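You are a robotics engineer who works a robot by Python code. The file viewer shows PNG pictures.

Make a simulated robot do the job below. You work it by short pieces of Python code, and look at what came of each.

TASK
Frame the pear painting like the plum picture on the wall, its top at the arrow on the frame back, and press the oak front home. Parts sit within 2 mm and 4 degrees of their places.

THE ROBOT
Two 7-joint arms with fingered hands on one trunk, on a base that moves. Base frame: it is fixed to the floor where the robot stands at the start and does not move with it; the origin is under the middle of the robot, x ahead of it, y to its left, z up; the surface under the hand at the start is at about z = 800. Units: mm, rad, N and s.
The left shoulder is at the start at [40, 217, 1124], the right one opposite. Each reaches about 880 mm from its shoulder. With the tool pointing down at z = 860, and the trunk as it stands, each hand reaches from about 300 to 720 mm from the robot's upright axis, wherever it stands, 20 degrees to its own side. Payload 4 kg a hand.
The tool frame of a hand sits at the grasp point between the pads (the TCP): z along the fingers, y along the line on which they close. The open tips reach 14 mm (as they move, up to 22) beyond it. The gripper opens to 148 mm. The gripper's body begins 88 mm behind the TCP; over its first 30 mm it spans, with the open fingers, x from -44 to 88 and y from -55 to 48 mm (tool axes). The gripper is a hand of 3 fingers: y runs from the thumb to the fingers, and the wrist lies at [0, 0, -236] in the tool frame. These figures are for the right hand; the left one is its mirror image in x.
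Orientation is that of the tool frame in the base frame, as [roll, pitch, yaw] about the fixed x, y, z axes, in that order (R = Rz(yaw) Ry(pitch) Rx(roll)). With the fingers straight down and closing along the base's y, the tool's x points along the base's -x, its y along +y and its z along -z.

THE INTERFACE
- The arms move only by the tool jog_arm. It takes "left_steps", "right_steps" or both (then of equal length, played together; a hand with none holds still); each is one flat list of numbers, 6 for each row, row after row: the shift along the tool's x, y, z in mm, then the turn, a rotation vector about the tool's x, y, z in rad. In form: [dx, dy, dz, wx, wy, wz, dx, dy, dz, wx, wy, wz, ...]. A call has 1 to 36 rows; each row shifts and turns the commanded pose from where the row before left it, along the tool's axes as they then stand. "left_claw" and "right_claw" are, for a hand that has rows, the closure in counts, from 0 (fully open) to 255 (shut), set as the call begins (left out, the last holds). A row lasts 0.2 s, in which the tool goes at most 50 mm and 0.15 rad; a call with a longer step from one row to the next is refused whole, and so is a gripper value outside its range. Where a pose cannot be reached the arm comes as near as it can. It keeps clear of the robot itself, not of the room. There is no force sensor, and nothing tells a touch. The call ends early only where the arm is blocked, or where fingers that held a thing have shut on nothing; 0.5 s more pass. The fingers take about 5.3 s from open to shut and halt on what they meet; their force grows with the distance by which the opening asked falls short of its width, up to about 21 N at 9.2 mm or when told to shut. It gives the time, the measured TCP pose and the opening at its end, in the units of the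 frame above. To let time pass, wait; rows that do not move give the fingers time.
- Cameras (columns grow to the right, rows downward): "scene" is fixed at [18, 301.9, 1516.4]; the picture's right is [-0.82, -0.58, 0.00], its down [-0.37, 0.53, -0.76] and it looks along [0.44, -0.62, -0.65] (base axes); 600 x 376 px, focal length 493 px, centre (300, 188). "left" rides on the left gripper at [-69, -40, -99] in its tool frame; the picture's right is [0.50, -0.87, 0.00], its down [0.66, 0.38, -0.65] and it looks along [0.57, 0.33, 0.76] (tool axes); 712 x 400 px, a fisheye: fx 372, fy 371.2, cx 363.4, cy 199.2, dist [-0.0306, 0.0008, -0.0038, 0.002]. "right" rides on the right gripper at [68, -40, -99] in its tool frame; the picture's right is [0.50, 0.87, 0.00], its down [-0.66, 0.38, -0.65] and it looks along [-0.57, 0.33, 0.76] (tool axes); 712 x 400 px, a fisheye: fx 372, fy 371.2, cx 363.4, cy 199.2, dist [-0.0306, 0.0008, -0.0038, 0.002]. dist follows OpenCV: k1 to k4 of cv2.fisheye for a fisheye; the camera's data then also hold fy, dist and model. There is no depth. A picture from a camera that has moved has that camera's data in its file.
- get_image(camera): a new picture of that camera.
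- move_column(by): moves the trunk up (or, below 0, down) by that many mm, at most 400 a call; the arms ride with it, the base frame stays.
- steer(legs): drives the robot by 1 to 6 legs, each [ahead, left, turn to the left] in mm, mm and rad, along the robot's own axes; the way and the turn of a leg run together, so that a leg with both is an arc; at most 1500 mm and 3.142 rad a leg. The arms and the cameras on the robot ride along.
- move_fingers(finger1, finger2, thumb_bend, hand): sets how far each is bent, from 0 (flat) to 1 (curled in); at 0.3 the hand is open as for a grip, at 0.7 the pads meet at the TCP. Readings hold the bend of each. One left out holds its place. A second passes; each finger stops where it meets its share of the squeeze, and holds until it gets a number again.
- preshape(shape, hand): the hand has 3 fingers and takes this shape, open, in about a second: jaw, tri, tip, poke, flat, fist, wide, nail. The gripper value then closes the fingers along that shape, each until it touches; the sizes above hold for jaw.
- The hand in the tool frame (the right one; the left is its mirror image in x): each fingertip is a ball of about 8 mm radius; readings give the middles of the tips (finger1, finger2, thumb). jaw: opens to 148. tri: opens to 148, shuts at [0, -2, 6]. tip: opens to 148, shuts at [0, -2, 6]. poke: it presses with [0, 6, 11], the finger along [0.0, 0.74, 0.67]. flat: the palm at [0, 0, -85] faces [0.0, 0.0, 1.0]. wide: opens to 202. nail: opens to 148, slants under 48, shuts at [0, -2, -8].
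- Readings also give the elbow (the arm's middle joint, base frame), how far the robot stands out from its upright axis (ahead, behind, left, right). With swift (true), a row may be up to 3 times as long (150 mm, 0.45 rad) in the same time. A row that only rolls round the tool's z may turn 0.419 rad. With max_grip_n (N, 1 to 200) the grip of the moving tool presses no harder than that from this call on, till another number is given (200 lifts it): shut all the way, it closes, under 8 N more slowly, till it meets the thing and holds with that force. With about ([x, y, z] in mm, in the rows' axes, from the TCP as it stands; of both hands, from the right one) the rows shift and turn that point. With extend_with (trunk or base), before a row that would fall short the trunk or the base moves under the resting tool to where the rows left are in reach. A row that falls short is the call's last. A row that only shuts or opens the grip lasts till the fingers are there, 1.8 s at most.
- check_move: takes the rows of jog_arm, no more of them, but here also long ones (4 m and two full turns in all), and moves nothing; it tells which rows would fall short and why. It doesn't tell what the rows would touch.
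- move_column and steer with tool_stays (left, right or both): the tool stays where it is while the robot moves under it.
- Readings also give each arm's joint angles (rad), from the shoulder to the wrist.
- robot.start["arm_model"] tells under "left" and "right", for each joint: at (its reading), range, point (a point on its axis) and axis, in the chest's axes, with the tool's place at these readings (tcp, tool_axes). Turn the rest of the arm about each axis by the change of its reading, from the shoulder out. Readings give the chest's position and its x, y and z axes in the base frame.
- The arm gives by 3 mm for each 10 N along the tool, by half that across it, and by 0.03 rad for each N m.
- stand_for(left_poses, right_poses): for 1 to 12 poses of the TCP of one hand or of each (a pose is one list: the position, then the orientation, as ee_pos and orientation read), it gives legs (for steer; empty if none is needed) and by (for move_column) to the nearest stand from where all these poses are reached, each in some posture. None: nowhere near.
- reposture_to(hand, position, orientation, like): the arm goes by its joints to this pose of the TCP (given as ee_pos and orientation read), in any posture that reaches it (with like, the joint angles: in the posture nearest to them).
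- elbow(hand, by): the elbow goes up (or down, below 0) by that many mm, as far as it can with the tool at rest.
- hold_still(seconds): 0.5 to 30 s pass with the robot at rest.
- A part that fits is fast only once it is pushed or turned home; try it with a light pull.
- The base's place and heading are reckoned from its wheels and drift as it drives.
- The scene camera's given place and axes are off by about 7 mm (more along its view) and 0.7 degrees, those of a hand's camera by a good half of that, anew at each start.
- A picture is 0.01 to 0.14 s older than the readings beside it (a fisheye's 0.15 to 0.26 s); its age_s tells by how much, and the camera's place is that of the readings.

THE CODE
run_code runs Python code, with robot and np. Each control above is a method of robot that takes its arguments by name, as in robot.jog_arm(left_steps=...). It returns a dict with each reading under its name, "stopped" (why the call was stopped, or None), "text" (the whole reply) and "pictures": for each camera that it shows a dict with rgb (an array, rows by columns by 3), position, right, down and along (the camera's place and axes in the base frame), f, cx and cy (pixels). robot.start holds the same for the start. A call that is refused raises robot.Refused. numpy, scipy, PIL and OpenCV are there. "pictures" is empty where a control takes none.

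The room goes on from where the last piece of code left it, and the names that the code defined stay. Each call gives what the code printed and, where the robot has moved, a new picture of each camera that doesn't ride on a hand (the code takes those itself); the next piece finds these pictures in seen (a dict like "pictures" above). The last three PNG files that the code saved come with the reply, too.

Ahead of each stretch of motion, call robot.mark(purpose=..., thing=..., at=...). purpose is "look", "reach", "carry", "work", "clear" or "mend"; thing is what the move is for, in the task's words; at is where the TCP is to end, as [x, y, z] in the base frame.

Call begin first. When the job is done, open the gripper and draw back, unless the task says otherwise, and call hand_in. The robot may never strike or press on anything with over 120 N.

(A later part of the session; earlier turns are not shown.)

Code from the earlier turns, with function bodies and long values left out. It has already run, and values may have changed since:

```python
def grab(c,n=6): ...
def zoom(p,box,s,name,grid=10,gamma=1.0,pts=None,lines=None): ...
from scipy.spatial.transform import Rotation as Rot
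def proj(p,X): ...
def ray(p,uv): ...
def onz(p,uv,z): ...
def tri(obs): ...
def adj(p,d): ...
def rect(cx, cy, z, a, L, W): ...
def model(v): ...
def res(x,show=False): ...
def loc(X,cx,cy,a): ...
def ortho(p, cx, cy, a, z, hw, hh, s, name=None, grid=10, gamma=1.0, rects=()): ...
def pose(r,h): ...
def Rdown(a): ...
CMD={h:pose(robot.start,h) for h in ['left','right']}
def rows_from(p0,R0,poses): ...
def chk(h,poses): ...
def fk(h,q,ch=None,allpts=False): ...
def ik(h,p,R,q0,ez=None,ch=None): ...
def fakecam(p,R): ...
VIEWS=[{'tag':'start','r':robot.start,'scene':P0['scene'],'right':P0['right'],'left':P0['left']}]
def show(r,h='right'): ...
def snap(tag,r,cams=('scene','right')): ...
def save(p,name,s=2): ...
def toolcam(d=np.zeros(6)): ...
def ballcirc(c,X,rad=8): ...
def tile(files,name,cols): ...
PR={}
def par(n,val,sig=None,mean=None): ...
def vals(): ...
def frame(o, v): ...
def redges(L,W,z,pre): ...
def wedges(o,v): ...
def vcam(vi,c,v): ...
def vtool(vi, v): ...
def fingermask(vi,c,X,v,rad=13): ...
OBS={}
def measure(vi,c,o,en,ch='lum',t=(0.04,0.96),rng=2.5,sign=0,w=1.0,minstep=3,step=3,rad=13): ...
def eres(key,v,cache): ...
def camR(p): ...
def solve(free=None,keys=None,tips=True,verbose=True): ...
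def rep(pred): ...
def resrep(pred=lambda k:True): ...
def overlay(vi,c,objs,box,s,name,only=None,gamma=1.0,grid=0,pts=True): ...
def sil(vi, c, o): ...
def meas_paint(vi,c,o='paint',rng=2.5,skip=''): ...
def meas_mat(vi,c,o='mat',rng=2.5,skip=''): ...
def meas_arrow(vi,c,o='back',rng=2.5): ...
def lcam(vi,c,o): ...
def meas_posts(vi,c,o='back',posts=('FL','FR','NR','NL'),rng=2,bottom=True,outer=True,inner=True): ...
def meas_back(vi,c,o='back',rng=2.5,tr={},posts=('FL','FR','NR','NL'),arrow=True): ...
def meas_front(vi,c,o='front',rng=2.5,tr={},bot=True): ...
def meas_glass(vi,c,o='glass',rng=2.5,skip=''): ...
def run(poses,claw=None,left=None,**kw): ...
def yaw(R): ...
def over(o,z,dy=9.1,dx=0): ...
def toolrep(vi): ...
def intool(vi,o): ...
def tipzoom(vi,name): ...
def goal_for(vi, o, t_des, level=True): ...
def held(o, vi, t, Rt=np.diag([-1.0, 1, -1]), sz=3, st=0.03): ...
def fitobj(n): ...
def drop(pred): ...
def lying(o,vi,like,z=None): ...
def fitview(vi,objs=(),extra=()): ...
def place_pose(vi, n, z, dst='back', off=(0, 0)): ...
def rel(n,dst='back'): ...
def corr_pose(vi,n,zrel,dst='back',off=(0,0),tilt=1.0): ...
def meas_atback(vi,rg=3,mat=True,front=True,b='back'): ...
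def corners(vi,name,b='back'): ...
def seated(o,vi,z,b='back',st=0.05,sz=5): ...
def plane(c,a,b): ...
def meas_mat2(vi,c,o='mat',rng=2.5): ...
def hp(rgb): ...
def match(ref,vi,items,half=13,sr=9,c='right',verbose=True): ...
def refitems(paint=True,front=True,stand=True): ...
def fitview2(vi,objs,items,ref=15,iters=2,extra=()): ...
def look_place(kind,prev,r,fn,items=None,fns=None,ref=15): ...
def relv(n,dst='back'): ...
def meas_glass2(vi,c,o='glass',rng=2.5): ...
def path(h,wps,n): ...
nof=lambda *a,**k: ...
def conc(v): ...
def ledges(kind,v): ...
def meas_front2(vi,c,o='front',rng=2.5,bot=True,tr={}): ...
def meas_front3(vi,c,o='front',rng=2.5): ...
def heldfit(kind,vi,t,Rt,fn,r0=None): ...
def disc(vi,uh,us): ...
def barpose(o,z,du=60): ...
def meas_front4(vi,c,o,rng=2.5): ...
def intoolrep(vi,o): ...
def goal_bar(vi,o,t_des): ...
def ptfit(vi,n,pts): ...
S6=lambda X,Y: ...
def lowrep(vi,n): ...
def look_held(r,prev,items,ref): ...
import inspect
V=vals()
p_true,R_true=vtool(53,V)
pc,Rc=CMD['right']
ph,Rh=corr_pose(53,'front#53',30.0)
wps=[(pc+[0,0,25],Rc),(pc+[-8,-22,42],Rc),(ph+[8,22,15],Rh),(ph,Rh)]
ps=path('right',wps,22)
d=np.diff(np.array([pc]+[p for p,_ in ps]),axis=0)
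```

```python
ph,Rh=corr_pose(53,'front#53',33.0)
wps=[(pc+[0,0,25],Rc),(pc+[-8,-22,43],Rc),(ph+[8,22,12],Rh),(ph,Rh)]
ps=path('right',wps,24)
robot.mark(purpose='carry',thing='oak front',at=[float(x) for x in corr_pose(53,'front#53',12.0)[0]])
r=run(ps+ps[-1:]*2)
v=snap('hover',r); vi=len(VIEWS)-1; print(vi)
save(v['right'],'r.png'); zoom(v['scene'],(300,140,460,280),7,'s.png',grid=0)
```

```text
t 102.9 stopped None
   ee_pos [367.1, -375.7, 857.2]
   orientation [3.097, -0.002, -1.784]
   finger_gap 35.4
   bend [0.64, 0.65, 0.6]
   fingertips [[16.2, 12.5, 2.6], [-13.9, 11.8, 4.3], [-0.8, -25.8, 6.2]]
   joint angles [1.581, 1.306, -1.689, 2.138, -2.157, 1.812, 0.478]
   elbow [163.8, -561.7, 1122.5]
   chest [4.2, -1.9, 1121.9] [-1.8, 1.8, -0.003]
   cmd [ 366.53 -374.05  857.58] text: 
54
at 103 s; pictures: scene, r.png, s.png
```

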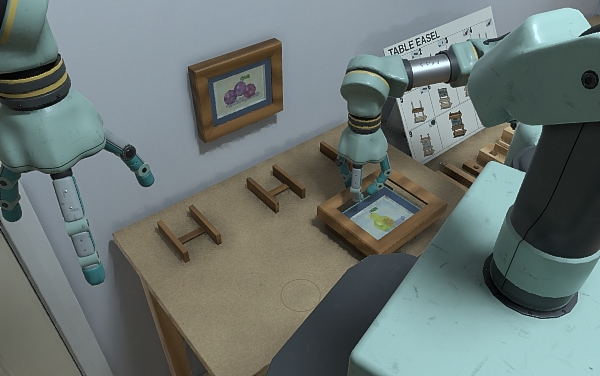

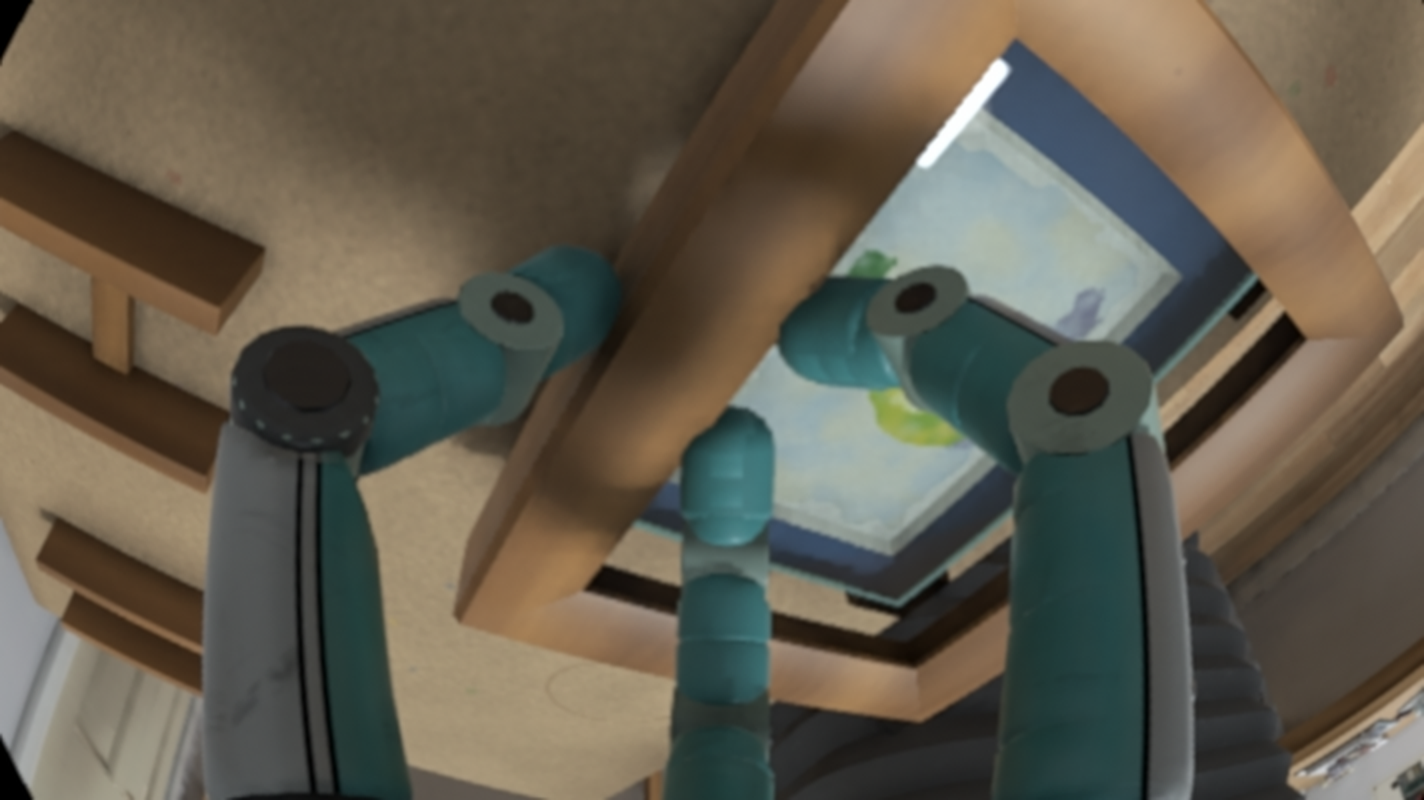

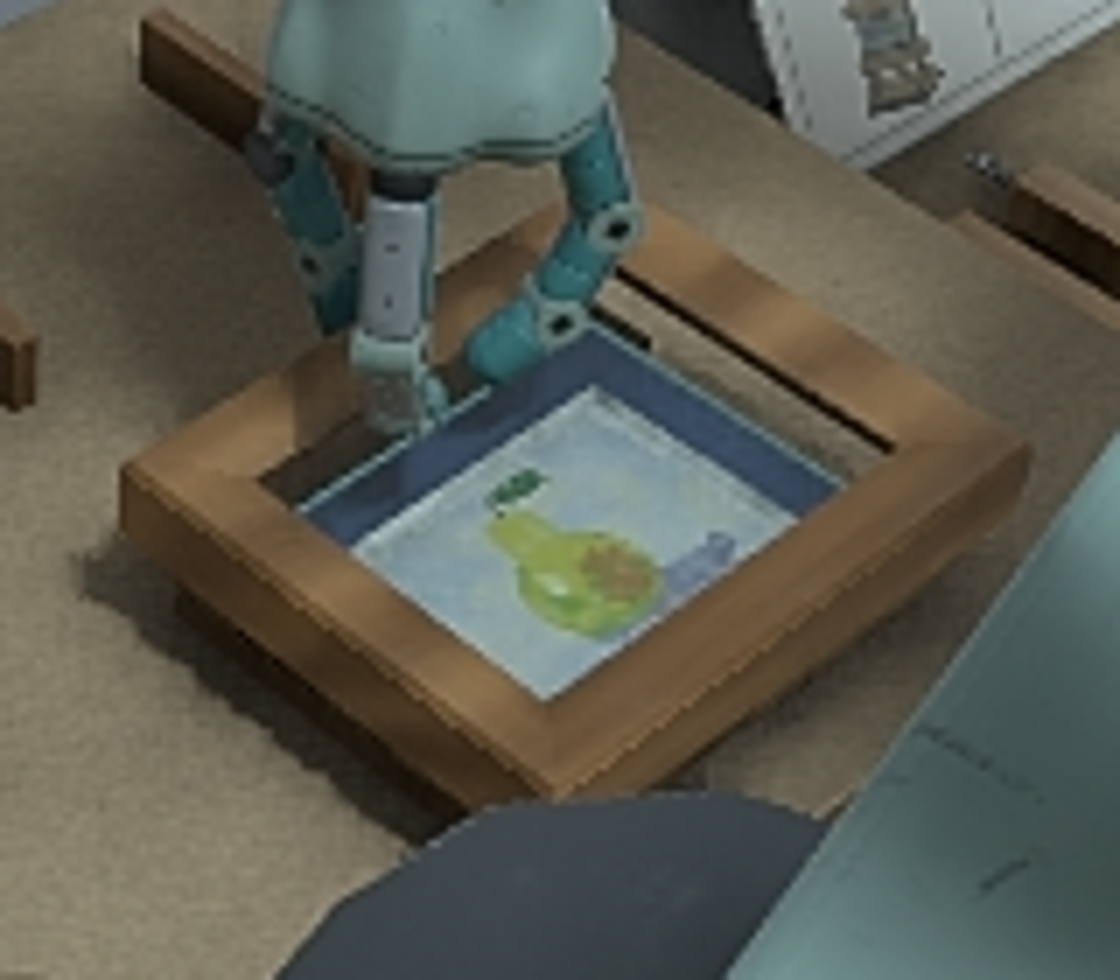

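```python
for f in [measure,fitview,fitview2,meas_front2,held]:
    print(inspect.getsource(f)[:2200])
V=vals()
print(list(wedges('mat#32',V).keys()), list(wedges('glass#32',V).keys()), list(wedges('back',V).keys()))
vcam(54,'right',V)
overlay(54,'right',['mat#32','glass#32','back'],(280,0,712,340),3,'o.png',only=lambda e:True)
```

```text
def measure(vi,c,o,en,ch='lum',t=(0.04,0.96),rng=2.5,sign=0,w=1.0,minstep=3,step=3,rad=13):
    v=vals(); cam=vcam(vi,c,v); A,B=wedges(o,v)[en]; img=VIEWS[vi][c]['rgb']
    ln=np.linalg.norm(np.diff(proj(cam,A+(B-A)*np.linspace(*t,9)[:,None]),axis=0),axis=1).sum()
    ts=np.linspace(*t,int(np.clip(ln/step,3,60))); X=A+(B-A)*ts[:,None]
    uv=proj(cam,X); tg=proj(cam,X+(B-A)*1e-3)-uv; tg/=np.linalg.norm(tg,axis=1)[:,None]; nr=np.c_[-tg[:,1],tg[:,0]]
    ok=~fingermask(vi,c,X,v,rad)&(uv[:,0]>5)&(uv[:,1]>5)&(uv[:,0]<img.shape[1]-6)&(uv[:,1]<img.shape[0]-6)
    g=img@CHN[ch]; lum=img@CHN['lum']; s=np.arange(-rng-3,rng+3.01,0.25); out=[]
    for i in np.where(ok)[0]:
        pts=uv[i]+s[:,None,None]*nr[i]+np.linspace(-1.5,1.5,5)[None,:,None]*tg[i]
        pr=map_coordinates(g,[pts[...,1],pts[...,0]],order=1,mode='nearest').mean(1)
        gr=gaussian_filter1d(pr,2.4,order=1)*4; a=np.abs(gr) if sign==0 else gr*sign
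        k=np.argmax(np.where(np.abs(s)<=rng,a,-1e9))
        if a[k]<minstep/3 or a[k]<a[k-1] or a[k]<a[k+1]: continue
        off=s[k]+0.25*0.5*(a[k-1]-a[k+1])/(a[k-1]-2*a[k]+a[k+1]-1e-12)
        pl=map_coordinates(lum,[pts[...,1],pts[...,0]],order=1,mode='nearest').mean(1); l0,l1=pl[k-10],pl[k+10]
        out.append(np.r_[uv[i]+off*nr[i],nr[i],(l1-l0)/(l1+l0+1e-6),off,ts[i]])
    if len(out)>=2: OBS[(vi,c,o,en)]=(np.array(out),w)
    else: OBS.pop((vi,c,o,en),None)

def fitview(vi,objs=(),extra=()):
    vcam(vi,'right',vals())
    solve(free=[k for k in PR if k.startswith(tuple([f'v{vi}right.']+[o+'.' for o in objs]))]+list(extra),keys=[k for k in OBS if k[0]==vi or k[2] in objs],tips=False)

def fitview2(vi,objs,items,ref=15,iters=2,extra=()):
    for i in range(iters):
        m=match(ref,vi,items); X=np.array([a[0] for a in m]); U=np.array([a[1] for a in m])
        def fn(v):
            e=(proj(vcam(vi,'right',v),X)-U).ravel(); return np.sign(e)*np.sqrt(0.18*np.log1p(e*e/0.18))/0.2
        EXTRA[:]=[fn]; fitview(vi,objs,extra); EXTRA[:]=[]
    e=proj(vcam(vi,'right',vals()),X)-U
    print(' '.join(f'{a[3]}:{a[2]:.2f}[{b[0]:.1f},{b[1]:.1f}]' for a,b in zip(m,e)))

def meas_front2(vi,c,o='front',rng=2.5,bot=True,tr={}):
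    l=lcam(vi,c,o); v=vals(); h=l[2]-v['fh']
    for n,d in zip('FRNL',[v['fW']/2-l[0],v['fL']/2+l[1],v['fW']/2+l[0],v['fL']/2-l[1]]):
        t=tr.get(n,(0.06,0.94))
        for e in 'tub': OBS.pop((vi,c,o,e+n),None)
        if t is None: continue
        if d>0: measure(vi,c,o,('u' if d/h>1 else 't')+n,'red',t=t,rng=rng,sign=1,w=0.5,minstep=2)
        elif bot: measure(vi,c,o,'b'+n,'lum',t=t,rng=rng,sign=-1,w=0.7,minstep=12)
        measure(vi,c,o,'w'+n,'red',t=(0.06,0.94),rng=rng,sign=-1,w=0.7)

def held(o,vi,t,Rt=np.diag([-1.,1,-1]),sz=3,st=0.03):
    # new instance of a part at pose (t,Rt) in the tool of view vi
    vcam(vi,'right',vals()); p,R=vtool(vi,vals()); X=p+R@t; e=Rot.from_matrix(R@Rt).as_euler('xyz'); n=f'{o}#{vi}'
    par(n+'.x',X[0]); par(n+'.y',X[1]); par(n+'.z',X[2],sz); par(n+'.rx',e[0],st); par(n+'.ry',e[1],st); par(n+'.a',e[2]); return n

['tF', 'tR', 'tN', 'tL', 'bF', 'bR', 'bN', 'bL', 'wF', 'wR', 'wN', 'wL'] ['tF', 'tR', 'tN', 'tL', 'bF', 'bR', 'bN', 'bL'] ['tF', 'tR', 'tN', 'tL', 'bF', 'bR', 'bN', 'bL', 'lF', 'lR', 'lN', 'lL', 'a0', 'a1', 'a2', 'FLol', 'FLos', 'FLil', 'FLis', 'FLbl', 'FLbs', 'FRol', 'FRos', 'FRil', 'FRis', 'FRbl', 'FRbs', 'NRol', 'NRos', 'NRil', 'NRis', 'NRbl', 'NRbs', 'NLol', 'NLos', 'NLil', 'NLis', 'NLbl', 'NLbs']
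at 103 s; pictures: o.png
```

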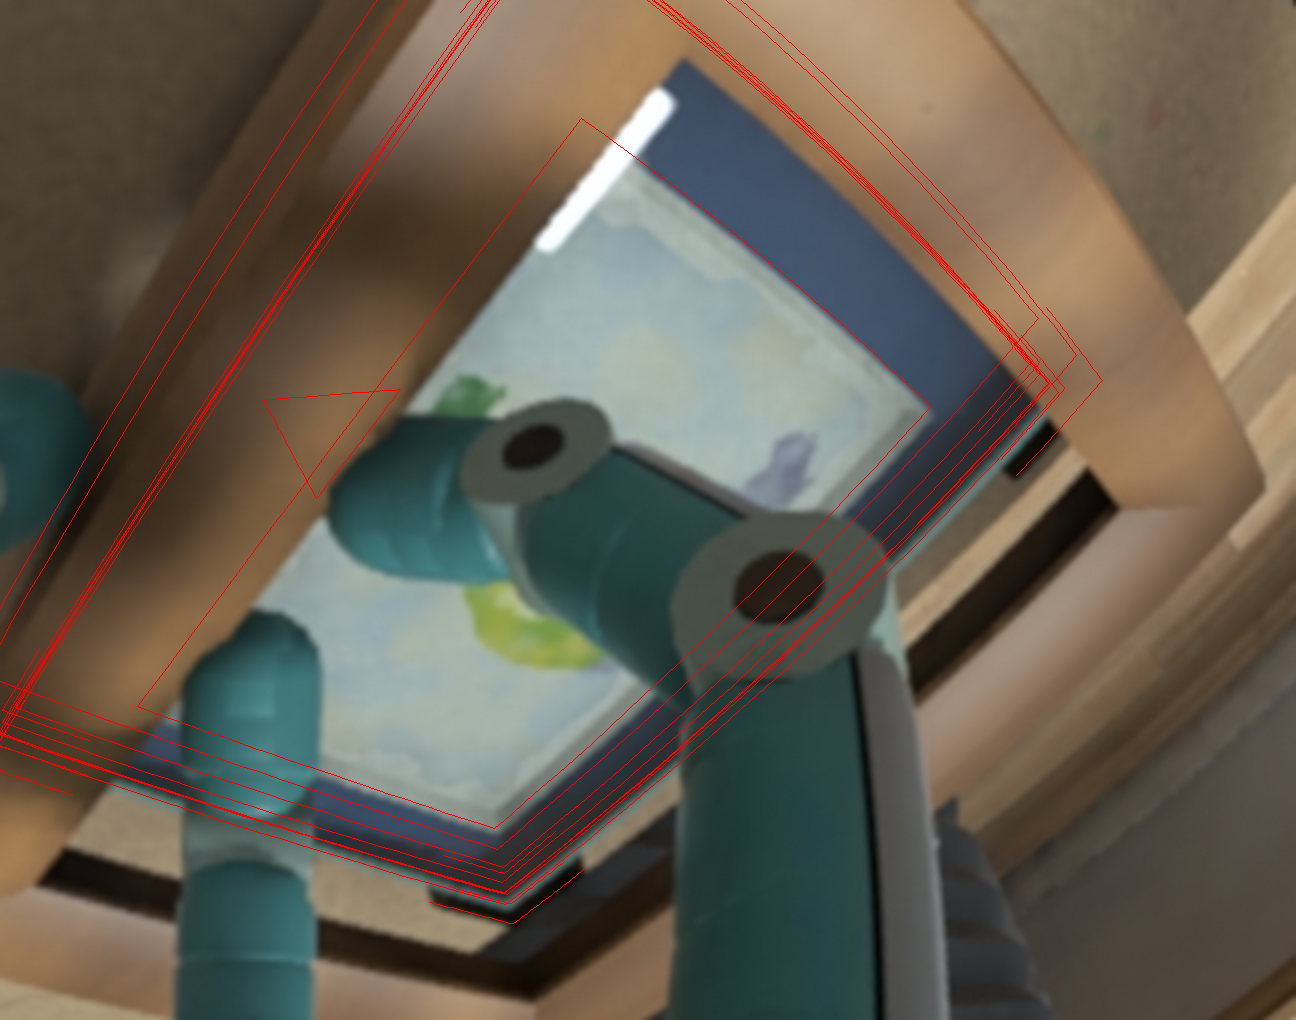

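```python
def occl_front(vi,n,X):
    # True where world points X are visible through the window of front n from the hand camera
    v=vals(); cam=vcam(vi,'right',v); p,R=frame(n,v)
    C=(np.array(cam['position'])-p)@R if isinstance(cam,dict) else None
    L=(X-p)@R; s=(v['fih']-C[2])/(L[:,2]-C[2]); Q=C+(L-C)*s[:,None]
    return (np.abs(Q[:,0])<v['fiW']/2-3)&(np.abs(Q[:,1])<v['fiL']/2-3)
def meas_thru(vi,n,o,en,ch,sign,rng,w,**k):
    v=vals(); A,B=wedges(o,v)[en]; ts=np.linspace(0.05,0.95,91); ok=occl_front(vi,n,A+(B-A)*ts[:,None])
    if ok.sum()<8: OBS.pop((vi,'right',o,en),None); return
    measure(vi,'right',o,en,ch,t=(ts[ok].min(),ts[ok].max()),rng=rng,sign=sign,w=w,rad=15,**k)
def look_back(vi,prev,items=None):
    ip=intool(int(prev.split('#')[1]),prev); vcam(vi,'right',vals())
    n=heldfit('front',vi,*ip,meas_front4)
    for rg in (3,1.5):
        for e in 'RNL': meas_thru(vi,n,'mat#32','w'+e,'lum',0,rg,1.0,minstep=15)
        fitview(vi,[n])
    meas_front4(vi,'scene',n); OBS.pop((vi,'scene',n,'wF'),None)
    return n
print(type(vcam(54,'right',vals())), vcam(54,'right',vals()).keys())
n=look_back(54,'front#53')
resrep(lambda k:k[0]==54); rel(n); lowrep(54,n); toolrep(54)
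overlay(54,'right',['mat#32',n],(200,0,712,400),3,'o.png')
overlay(54,'scene',[n],(300,140,460,280),7,'s.png',only=lambda e:True)
```

```text
<class 'dict'> dict_keys(['position', 'right', 'down', 'along', 'f', 'cx', 'cy', 'fy', 'dist', 'model', 'age_s', 'rgb', 'std'])
cost 29.5
cost 6.9
cost 4.0
front#54 in tool [-0.42 58.79 29.1 ] [  3.72 -58.45  -7.48]
(54, 'right', 'front#54') wF:0.02/0.36(30) wR:0.05/0.14(60) wN:0.05/0.33(20) wL:-0.10/0.11(19) tR:-0.29/0.51(40) uN:0.14/0.49(17) uL:0.01/0.13(33)
cost 8.9
cost 7.0
(54, 'right', 'front#54') wF:0.02/0.36(30) wR:0.05/0.14(60) wN:0.05/0.33(20) wL:-0.10/0.11(19) tR:-0.29/0.51(40) uN:0.14/0.49(17) uL:0.01/0.13(33)
(54, 'right', 'mat#32') wR:-0.05/0.08(41) wN:0.08/0.07(11) wL:-0.10/0.06(6)
(54, 'scene', 'front#54') wR:-0.38/0.07(14) wN:0.26/0.06(18) wL:0.05/0.05(15)
front#54 rel back [ 1.19 -0.75 31.9 ] z 830.23 [  3.95 -14.35  -4.84] post top 22.04 board 13.5
corner heights FL FR NR NL [33.45 32.65 30.36 31.16]
tips in front frame [[47.9, -16.2, 23.8], [48.3, 13.9, 22.0], [85.8, 1.1, 17.9]]
54 fit -cmd [ 0.26 -2.03 -0.88] [-4.76  2.29 -1.05]
54 read -cmd [ 0.57 -1.65 -0.38] [-6.99  3.27 -2.11]
54 cam -cmd [-0.73 -1.13 -0.48] [-3.92  4.92 -0.97]
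at 103 s; pictures: o.png, s.png
```

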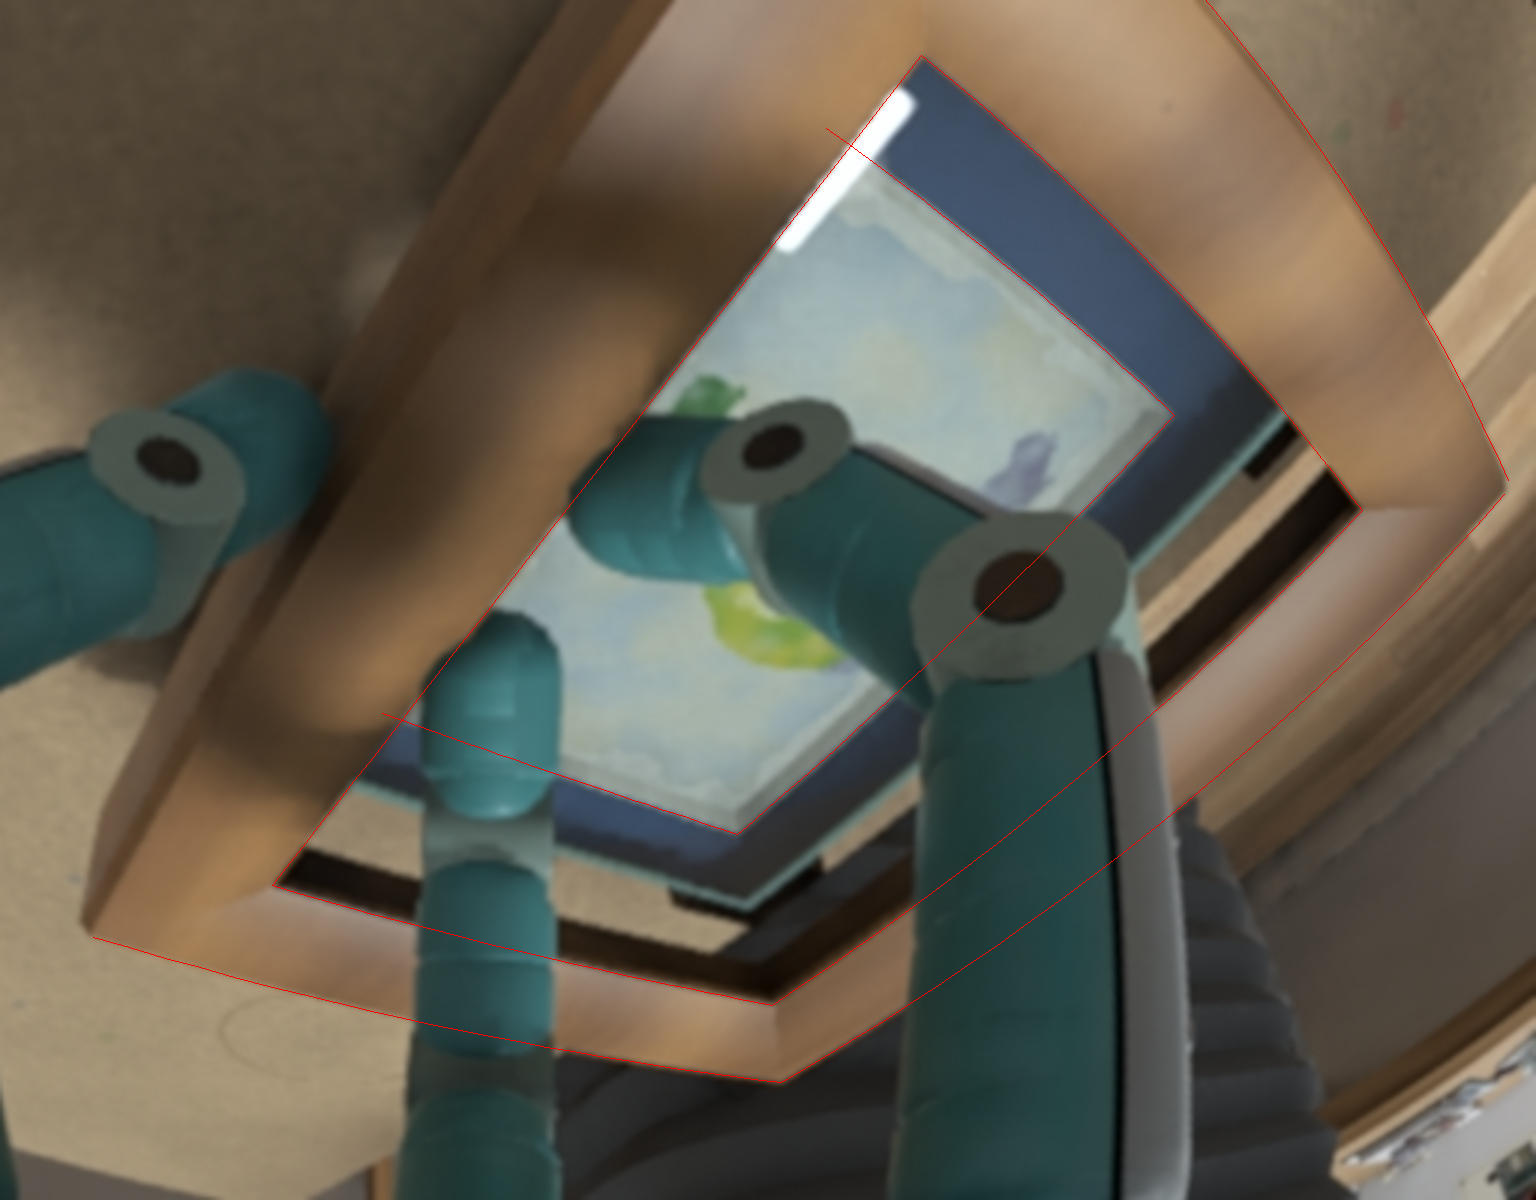

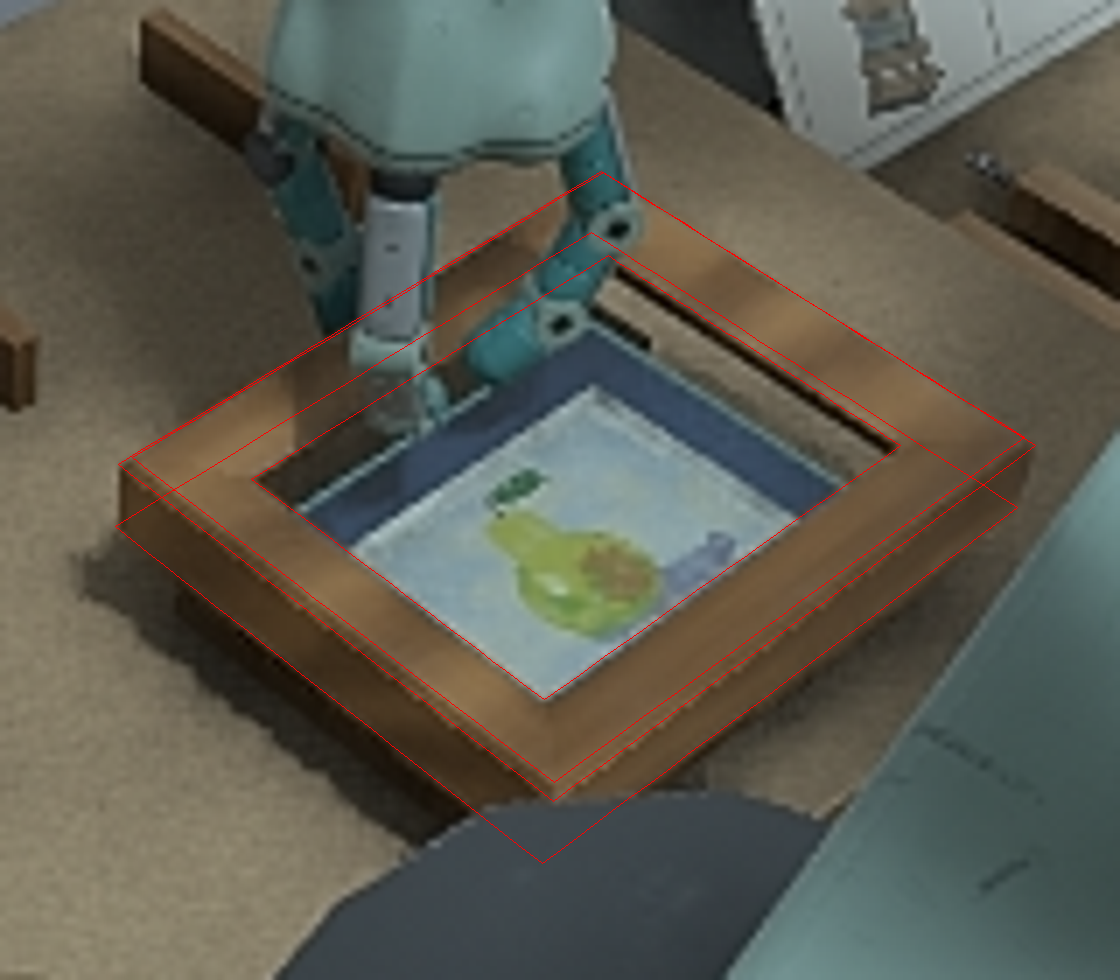

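```python
fitview(54,[n]); rel(n)
p2,R2=corr_pose(54,n,25.0)
ps=path('right',[(p2,R2)],3)
r=run(ps+ps[-1:]*2)
v=snap('hover2',r); vi=len(VIEWS)-1
n=look_back(vi,'front#54'); fitview(vi,[n])
resrep(lambda k:k[0]==vi); rel(n); lowrep(vi,n); toolrep(vi)
overlay(vi,'right',['mat#32',n],(200,0,712,400),3,'o.png')
zoom(v['scene'],(300,140,460,280),7,'s.png',grid=0)
```

```text
cost 8.4
front#54 rel back [ 0.82 -0.69 31.61] z 829.93 [  6.3  -13.    -4.95] post top 22.04 board 13.5
t 104.1 stopped None
   ee_pos [366.7, -373.7, 850.4]
   orientation [3.09, -0.005, -1.775]
   finger_gap 35.3
   bend [0.64, 0.65, 0.6]
   fingertips [[15.8, 11.7, 4.0], [-15.1, 11.9, 3.9], [-0.8, -25.8, 6.2]]
   joint angles [1.567, 1.293, -1.695, 2.131, -2.164, 1.801, 0.48]
   elbow [166.5, -560.5, 1119.7]
   chest [4.2, -1.9, 1121.9] [-1.8, 1.8, -0.003]
   cmd [ 366.31 -372.82  850.19] text: 
cost 16.9
cost 7.2
cost 2.8
front#55 in tool [-0.68 58.77 29.46] [ 24.4  -62.6   -5.15]
(55, 'right', 'front#55') wF:-0.02/0.29(33) wR:0.05/0.14(60) wN:0.09/0.22(20) wL:-0.07/0.13(19) tR:-0.25/0.41(40) uN:0.19/0.43(11) uL:0.02/0.15(34)
cost 5.6
cost 4.0
cost 6.9
(55, 'right', 'front#55') wF:0.02/0.28(33) wR:0.14/0.13(60) wN:0.14/0.22(20) wL:-0.01/0.17(19) tR:-0.08/0.43(40) uN:0.23/0.43(11) uL:0.13/0.19(34)
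(55, 'right', 'mat#32') wR:-0.14/0.04(45) wN:0.07/0.07(11) wL:-0.32/0.09(8)
(55, 'scene', 'front#55') wR:-0.21/0.12(14) wN:0.07/0.16(18) wL:0.25/0.07(15)
front#55 rel back [ 1.1   0.86 24.71] z 823.04 [ 21.73 -12.22   5.62] post top 22.04 board 13.5
corner heights FL FR NR NL [27.86 23.52 21.56 25.9 ]
tips in front frame [[48.8, -15.7, 23.0], [48.4, 15.2, 22.4], [85.9, 1.1, 18.1]]
55 fit -cmd [ 1.04 -1.4  -0.54] [-3.55 -5.69  2.78]
55 read -cmd [ 0.39 -0.88  0.21] [-5.08 -3.34  1.98]
55 cam -cmd [ 0.71 -1.11 -0.57] [-4.46 -4.94  3.03]
at 104 s; pictures: scene, o.png, s.png
```

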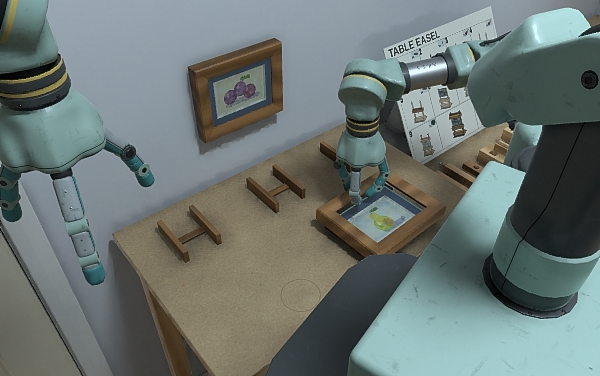

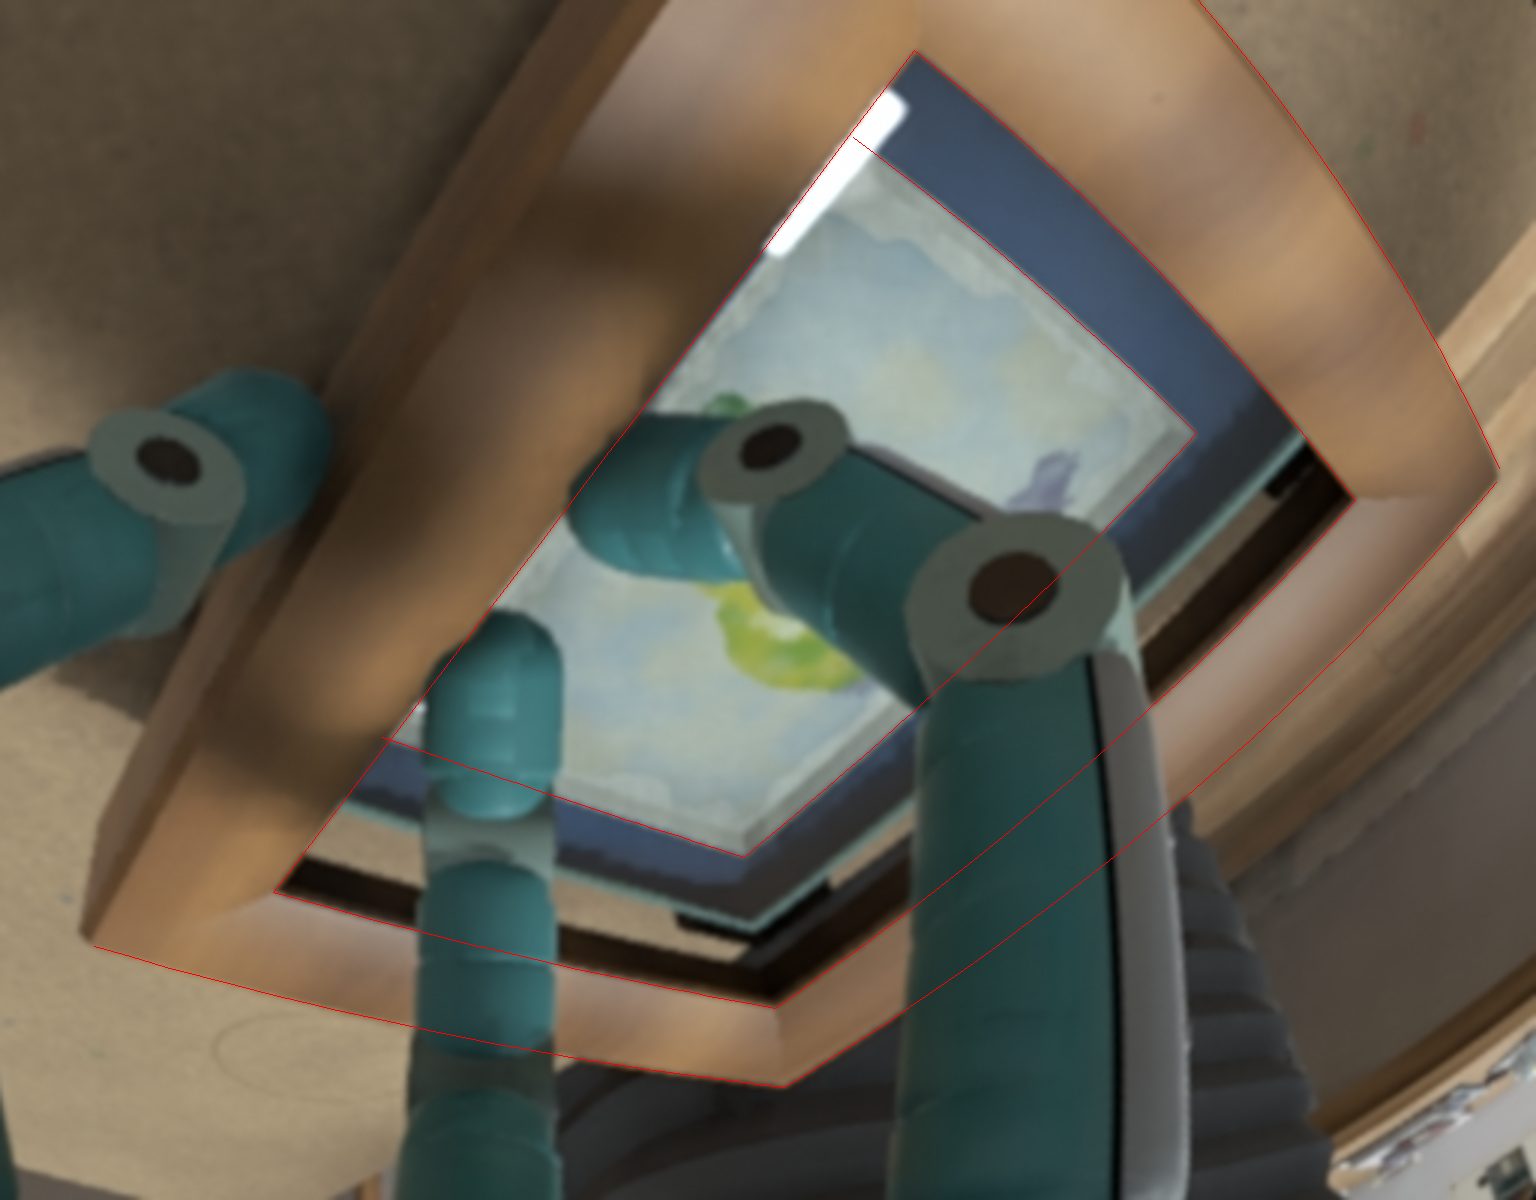

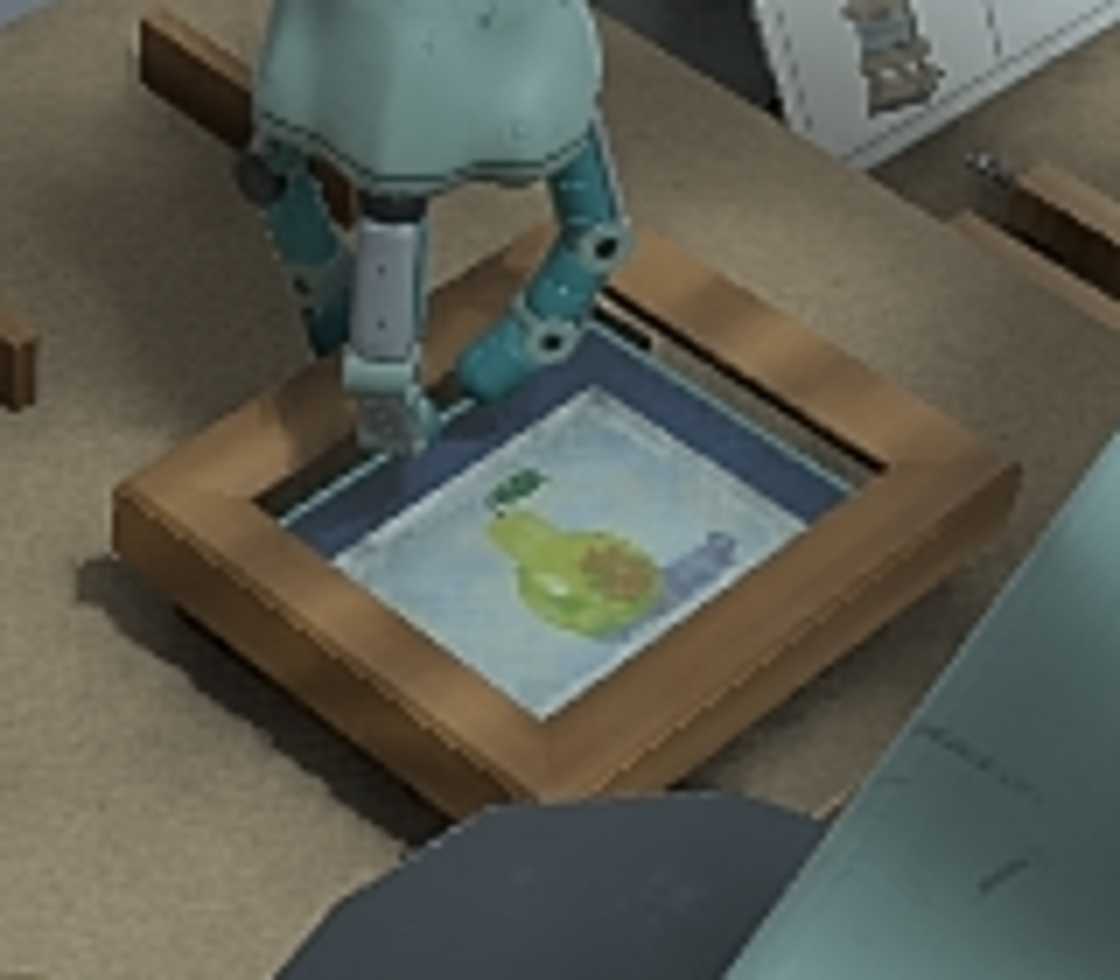

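```python
pa,Ra=corr_pose(55,n,23.5,off=(0.2,0.15),tilt=0.85); pb_,Rb_=corr_pose(55,n,16.0,off=(0.2,0.15),tilt=0.85)
ps=path('right',[(pa,Ra),(pb_,Rb_)],6)
r=run(ps+ps[-1:]*2)
v=snap('down1',r); vi=len(VIEWS)-1
n=look_back(vi,'front#55'); rel(n); fitview(vi,[n])
resrep(lambda k:k[0]==vi); rel(n); lowrep(vi,n); toolrep(vi)
overlay(vi,'right',['mat#32',n],(200,0,712,400),3,'o.png')
zoom(v['scene'],(300,140,460,280),7,'s.png',grid=0)
```

```text
t 106.3 stopped None
   ee_pos [366.2, -373.7, 841.3]
   orientation [3.075, -0.02, -1.78]
   finger_gap 33.3
   bend [0.63, 0.64, 0.61]
   fingertips [[16.3, 12.7, 4.6], [-15.7, 13.3, 4.5], [-0.8, -25.8, 6.2]]
   joint angles [1.548, 1.279, -1.705, 2.124, -2.176, 1.799, 0.492]
   elbow [172.1, -557.5, 1115.4]
   chest [4.3, -1.9, 1121.9] [-1.8, 1.8, -0.003]
   cmd [ 365.57 -373.24  840.85] text: 
cost 77.6
cost 35.9
cost 19.5
front#56 in tool [-1.82 62.85 29.72] [ 62.68  46.7  -13.48]
(56, 'right', 'front#56') wF:-0.15/0.44(33) wR:0.00/0.33(51) wN:0.35/0.42(21) wL:-0.07/0.92(5) tR:-1.03/0.89(11) uN:-0.45/1.22(18) uL:-0.07/1.27(6)
cost 29.7
cost 23.7
front#56 rel back [-4.99  1.35 16.9 ] z 815.23 [ 43.84 109.33 -10.55] post top 22.04 board 13.5
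cost 36.7
(56, 'right', 'front#56') wF:-0.09/0.41(33) wR:0.17/0.43(51) wN:0.38/0.38(21) wL:0.32/0.91(5) tR:-0.90/0.92(11) uN:-0.39/1.23(18) uL:0.43/1.26(6)
(56, 'right', 'mat#32') wR:-0.12/0.06(46) wN:0.19/0.46(10) wL:-0.36/0.11(9)
(56, 'scene', 'front#56') wR:-0.37/0.83(7) wL:0.89/0.58(5)
front#56 rel back [-5.29  1.41 16.57] z 814.89 [ 41.25 109.73  -9.05] post top 22.04 board 13.5
corner heights FL FR NR NL [11.86  3.73 21.27 29.41]
tips in front frame [[49.2, -15.9, 28.6], [48.2, 16.0, 26.7], [87.5, 1.6, 27.8]]
56 fit -cmd [-0.24 -1.04 -0.1 ] [ 0.47 -3.39  2.72]
56 read -cmd [ 0.63 -0.46  0.45] [-0.83  0.37  2.48]
56 cam -cmd [-1.35 -0.73  0.11] [-1.01 -0.4   3.26]
at 106 s; pictures: scene, o.png, s.png
```

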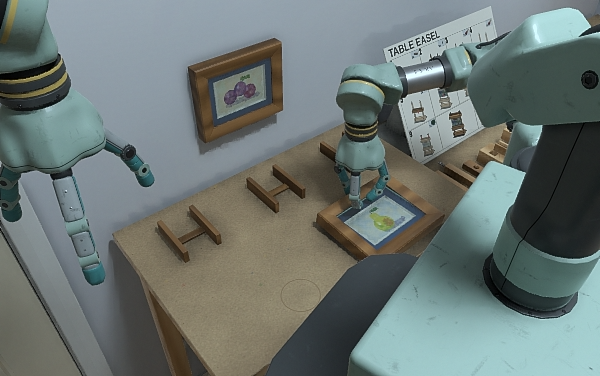

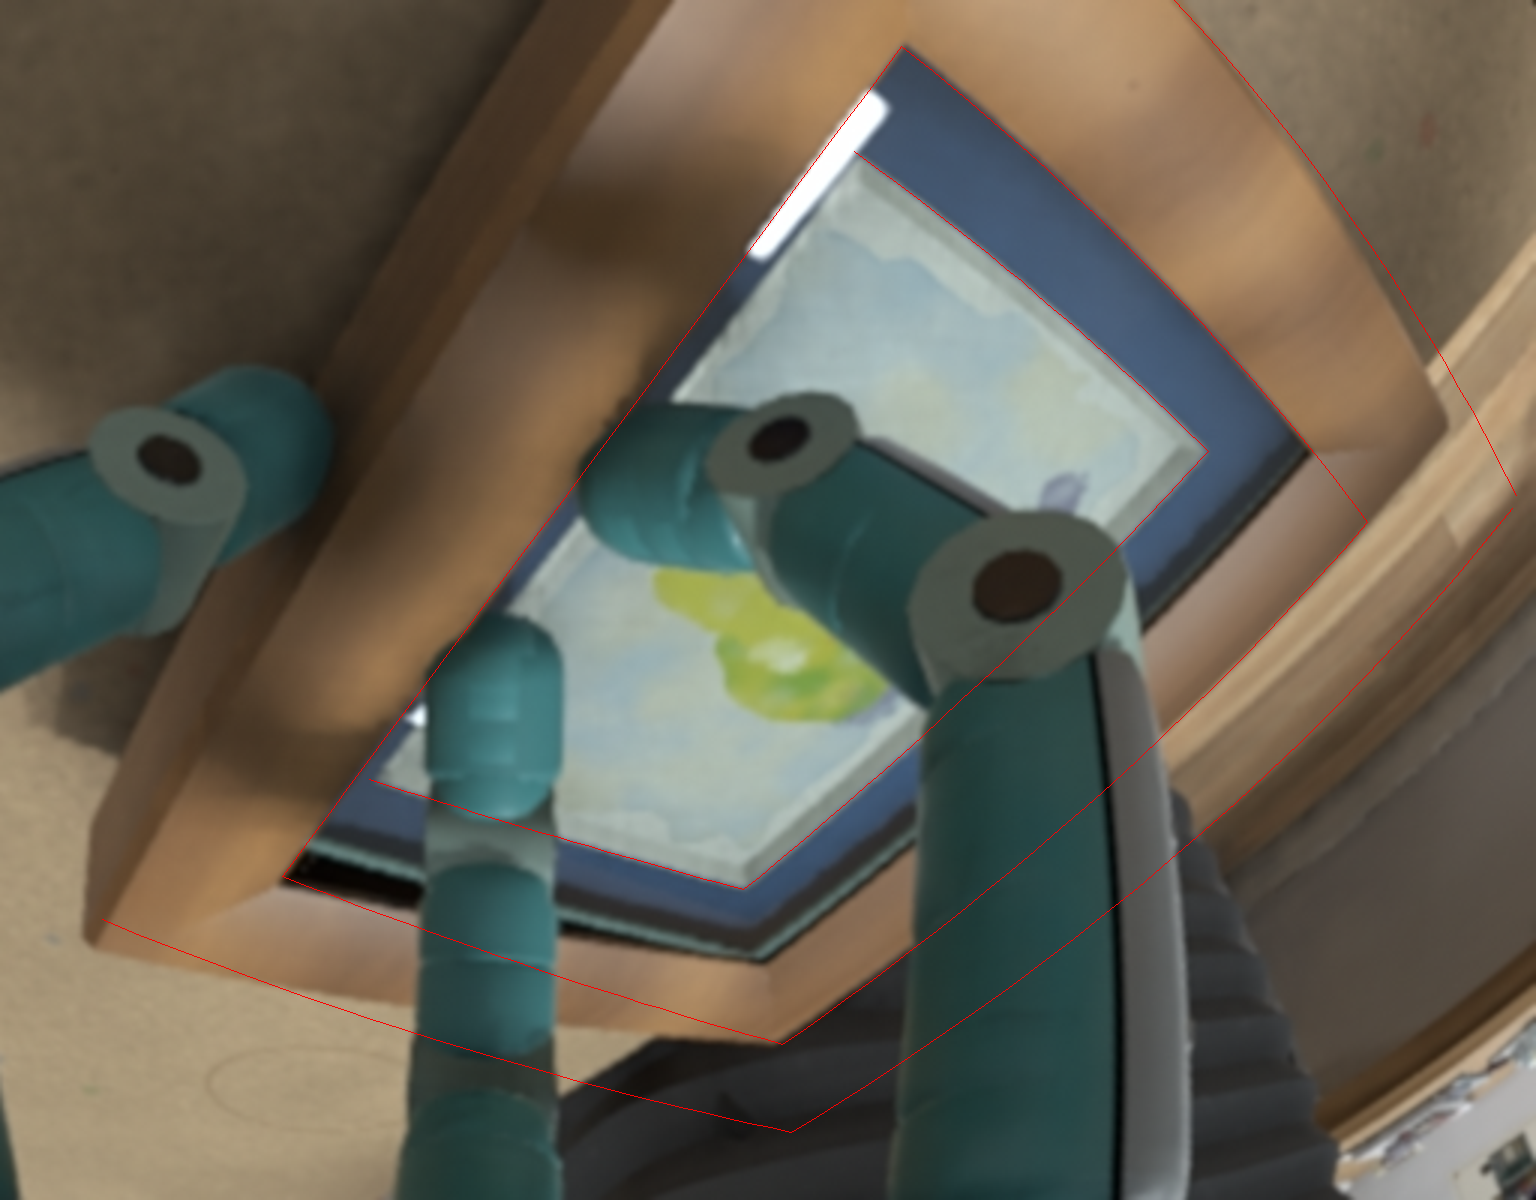

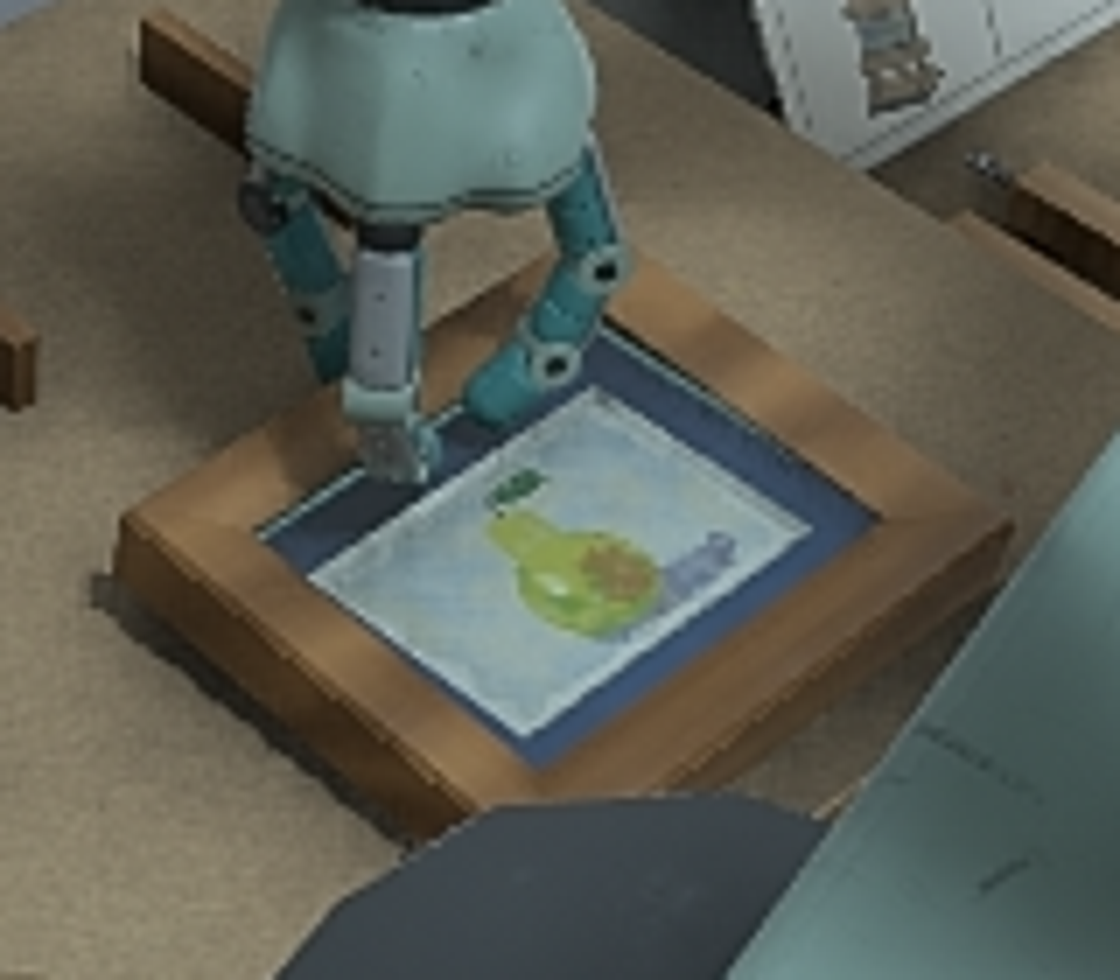

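```python
def init_front(vi,u,w,z,rx,ry,da=0):
    v=vals(); pb,Rb=frame('back',v); X=pb+Rb@[u,w,z]; n=f'front#{vi}'
    for k in [k for k in OBS if k[0]==vi]: OBS.pop(k)
    for k in [k for k in PR if k.startswith(n+'.')]: PR.pop(k)
    par(n+'.x',X[0]); par(n+'.y',X[1]); par(n+'.z',X[2],6); par(n+'.rx',rx,0.1); par(n+'.ry',ry,0.1); par(n+'.a',v['back.a']+da); vcam(vi,'right',vals()); return n
n=init_front(56,0,0,10,0.03,-0.09)
for rg in (3,1.5):
    for e in 'RNL': meas_thru(56,n,'mat#32','w'+e,'lum',0,rg,1.0,minstep=15)
    fitview(56,[])
overlay(56,'right',[n],(200,0,712,400),3,'o.png',only=lambda e:True)
```

```text
cost 7.0
cost 4.5
at 106 s; pictures: o.png
```

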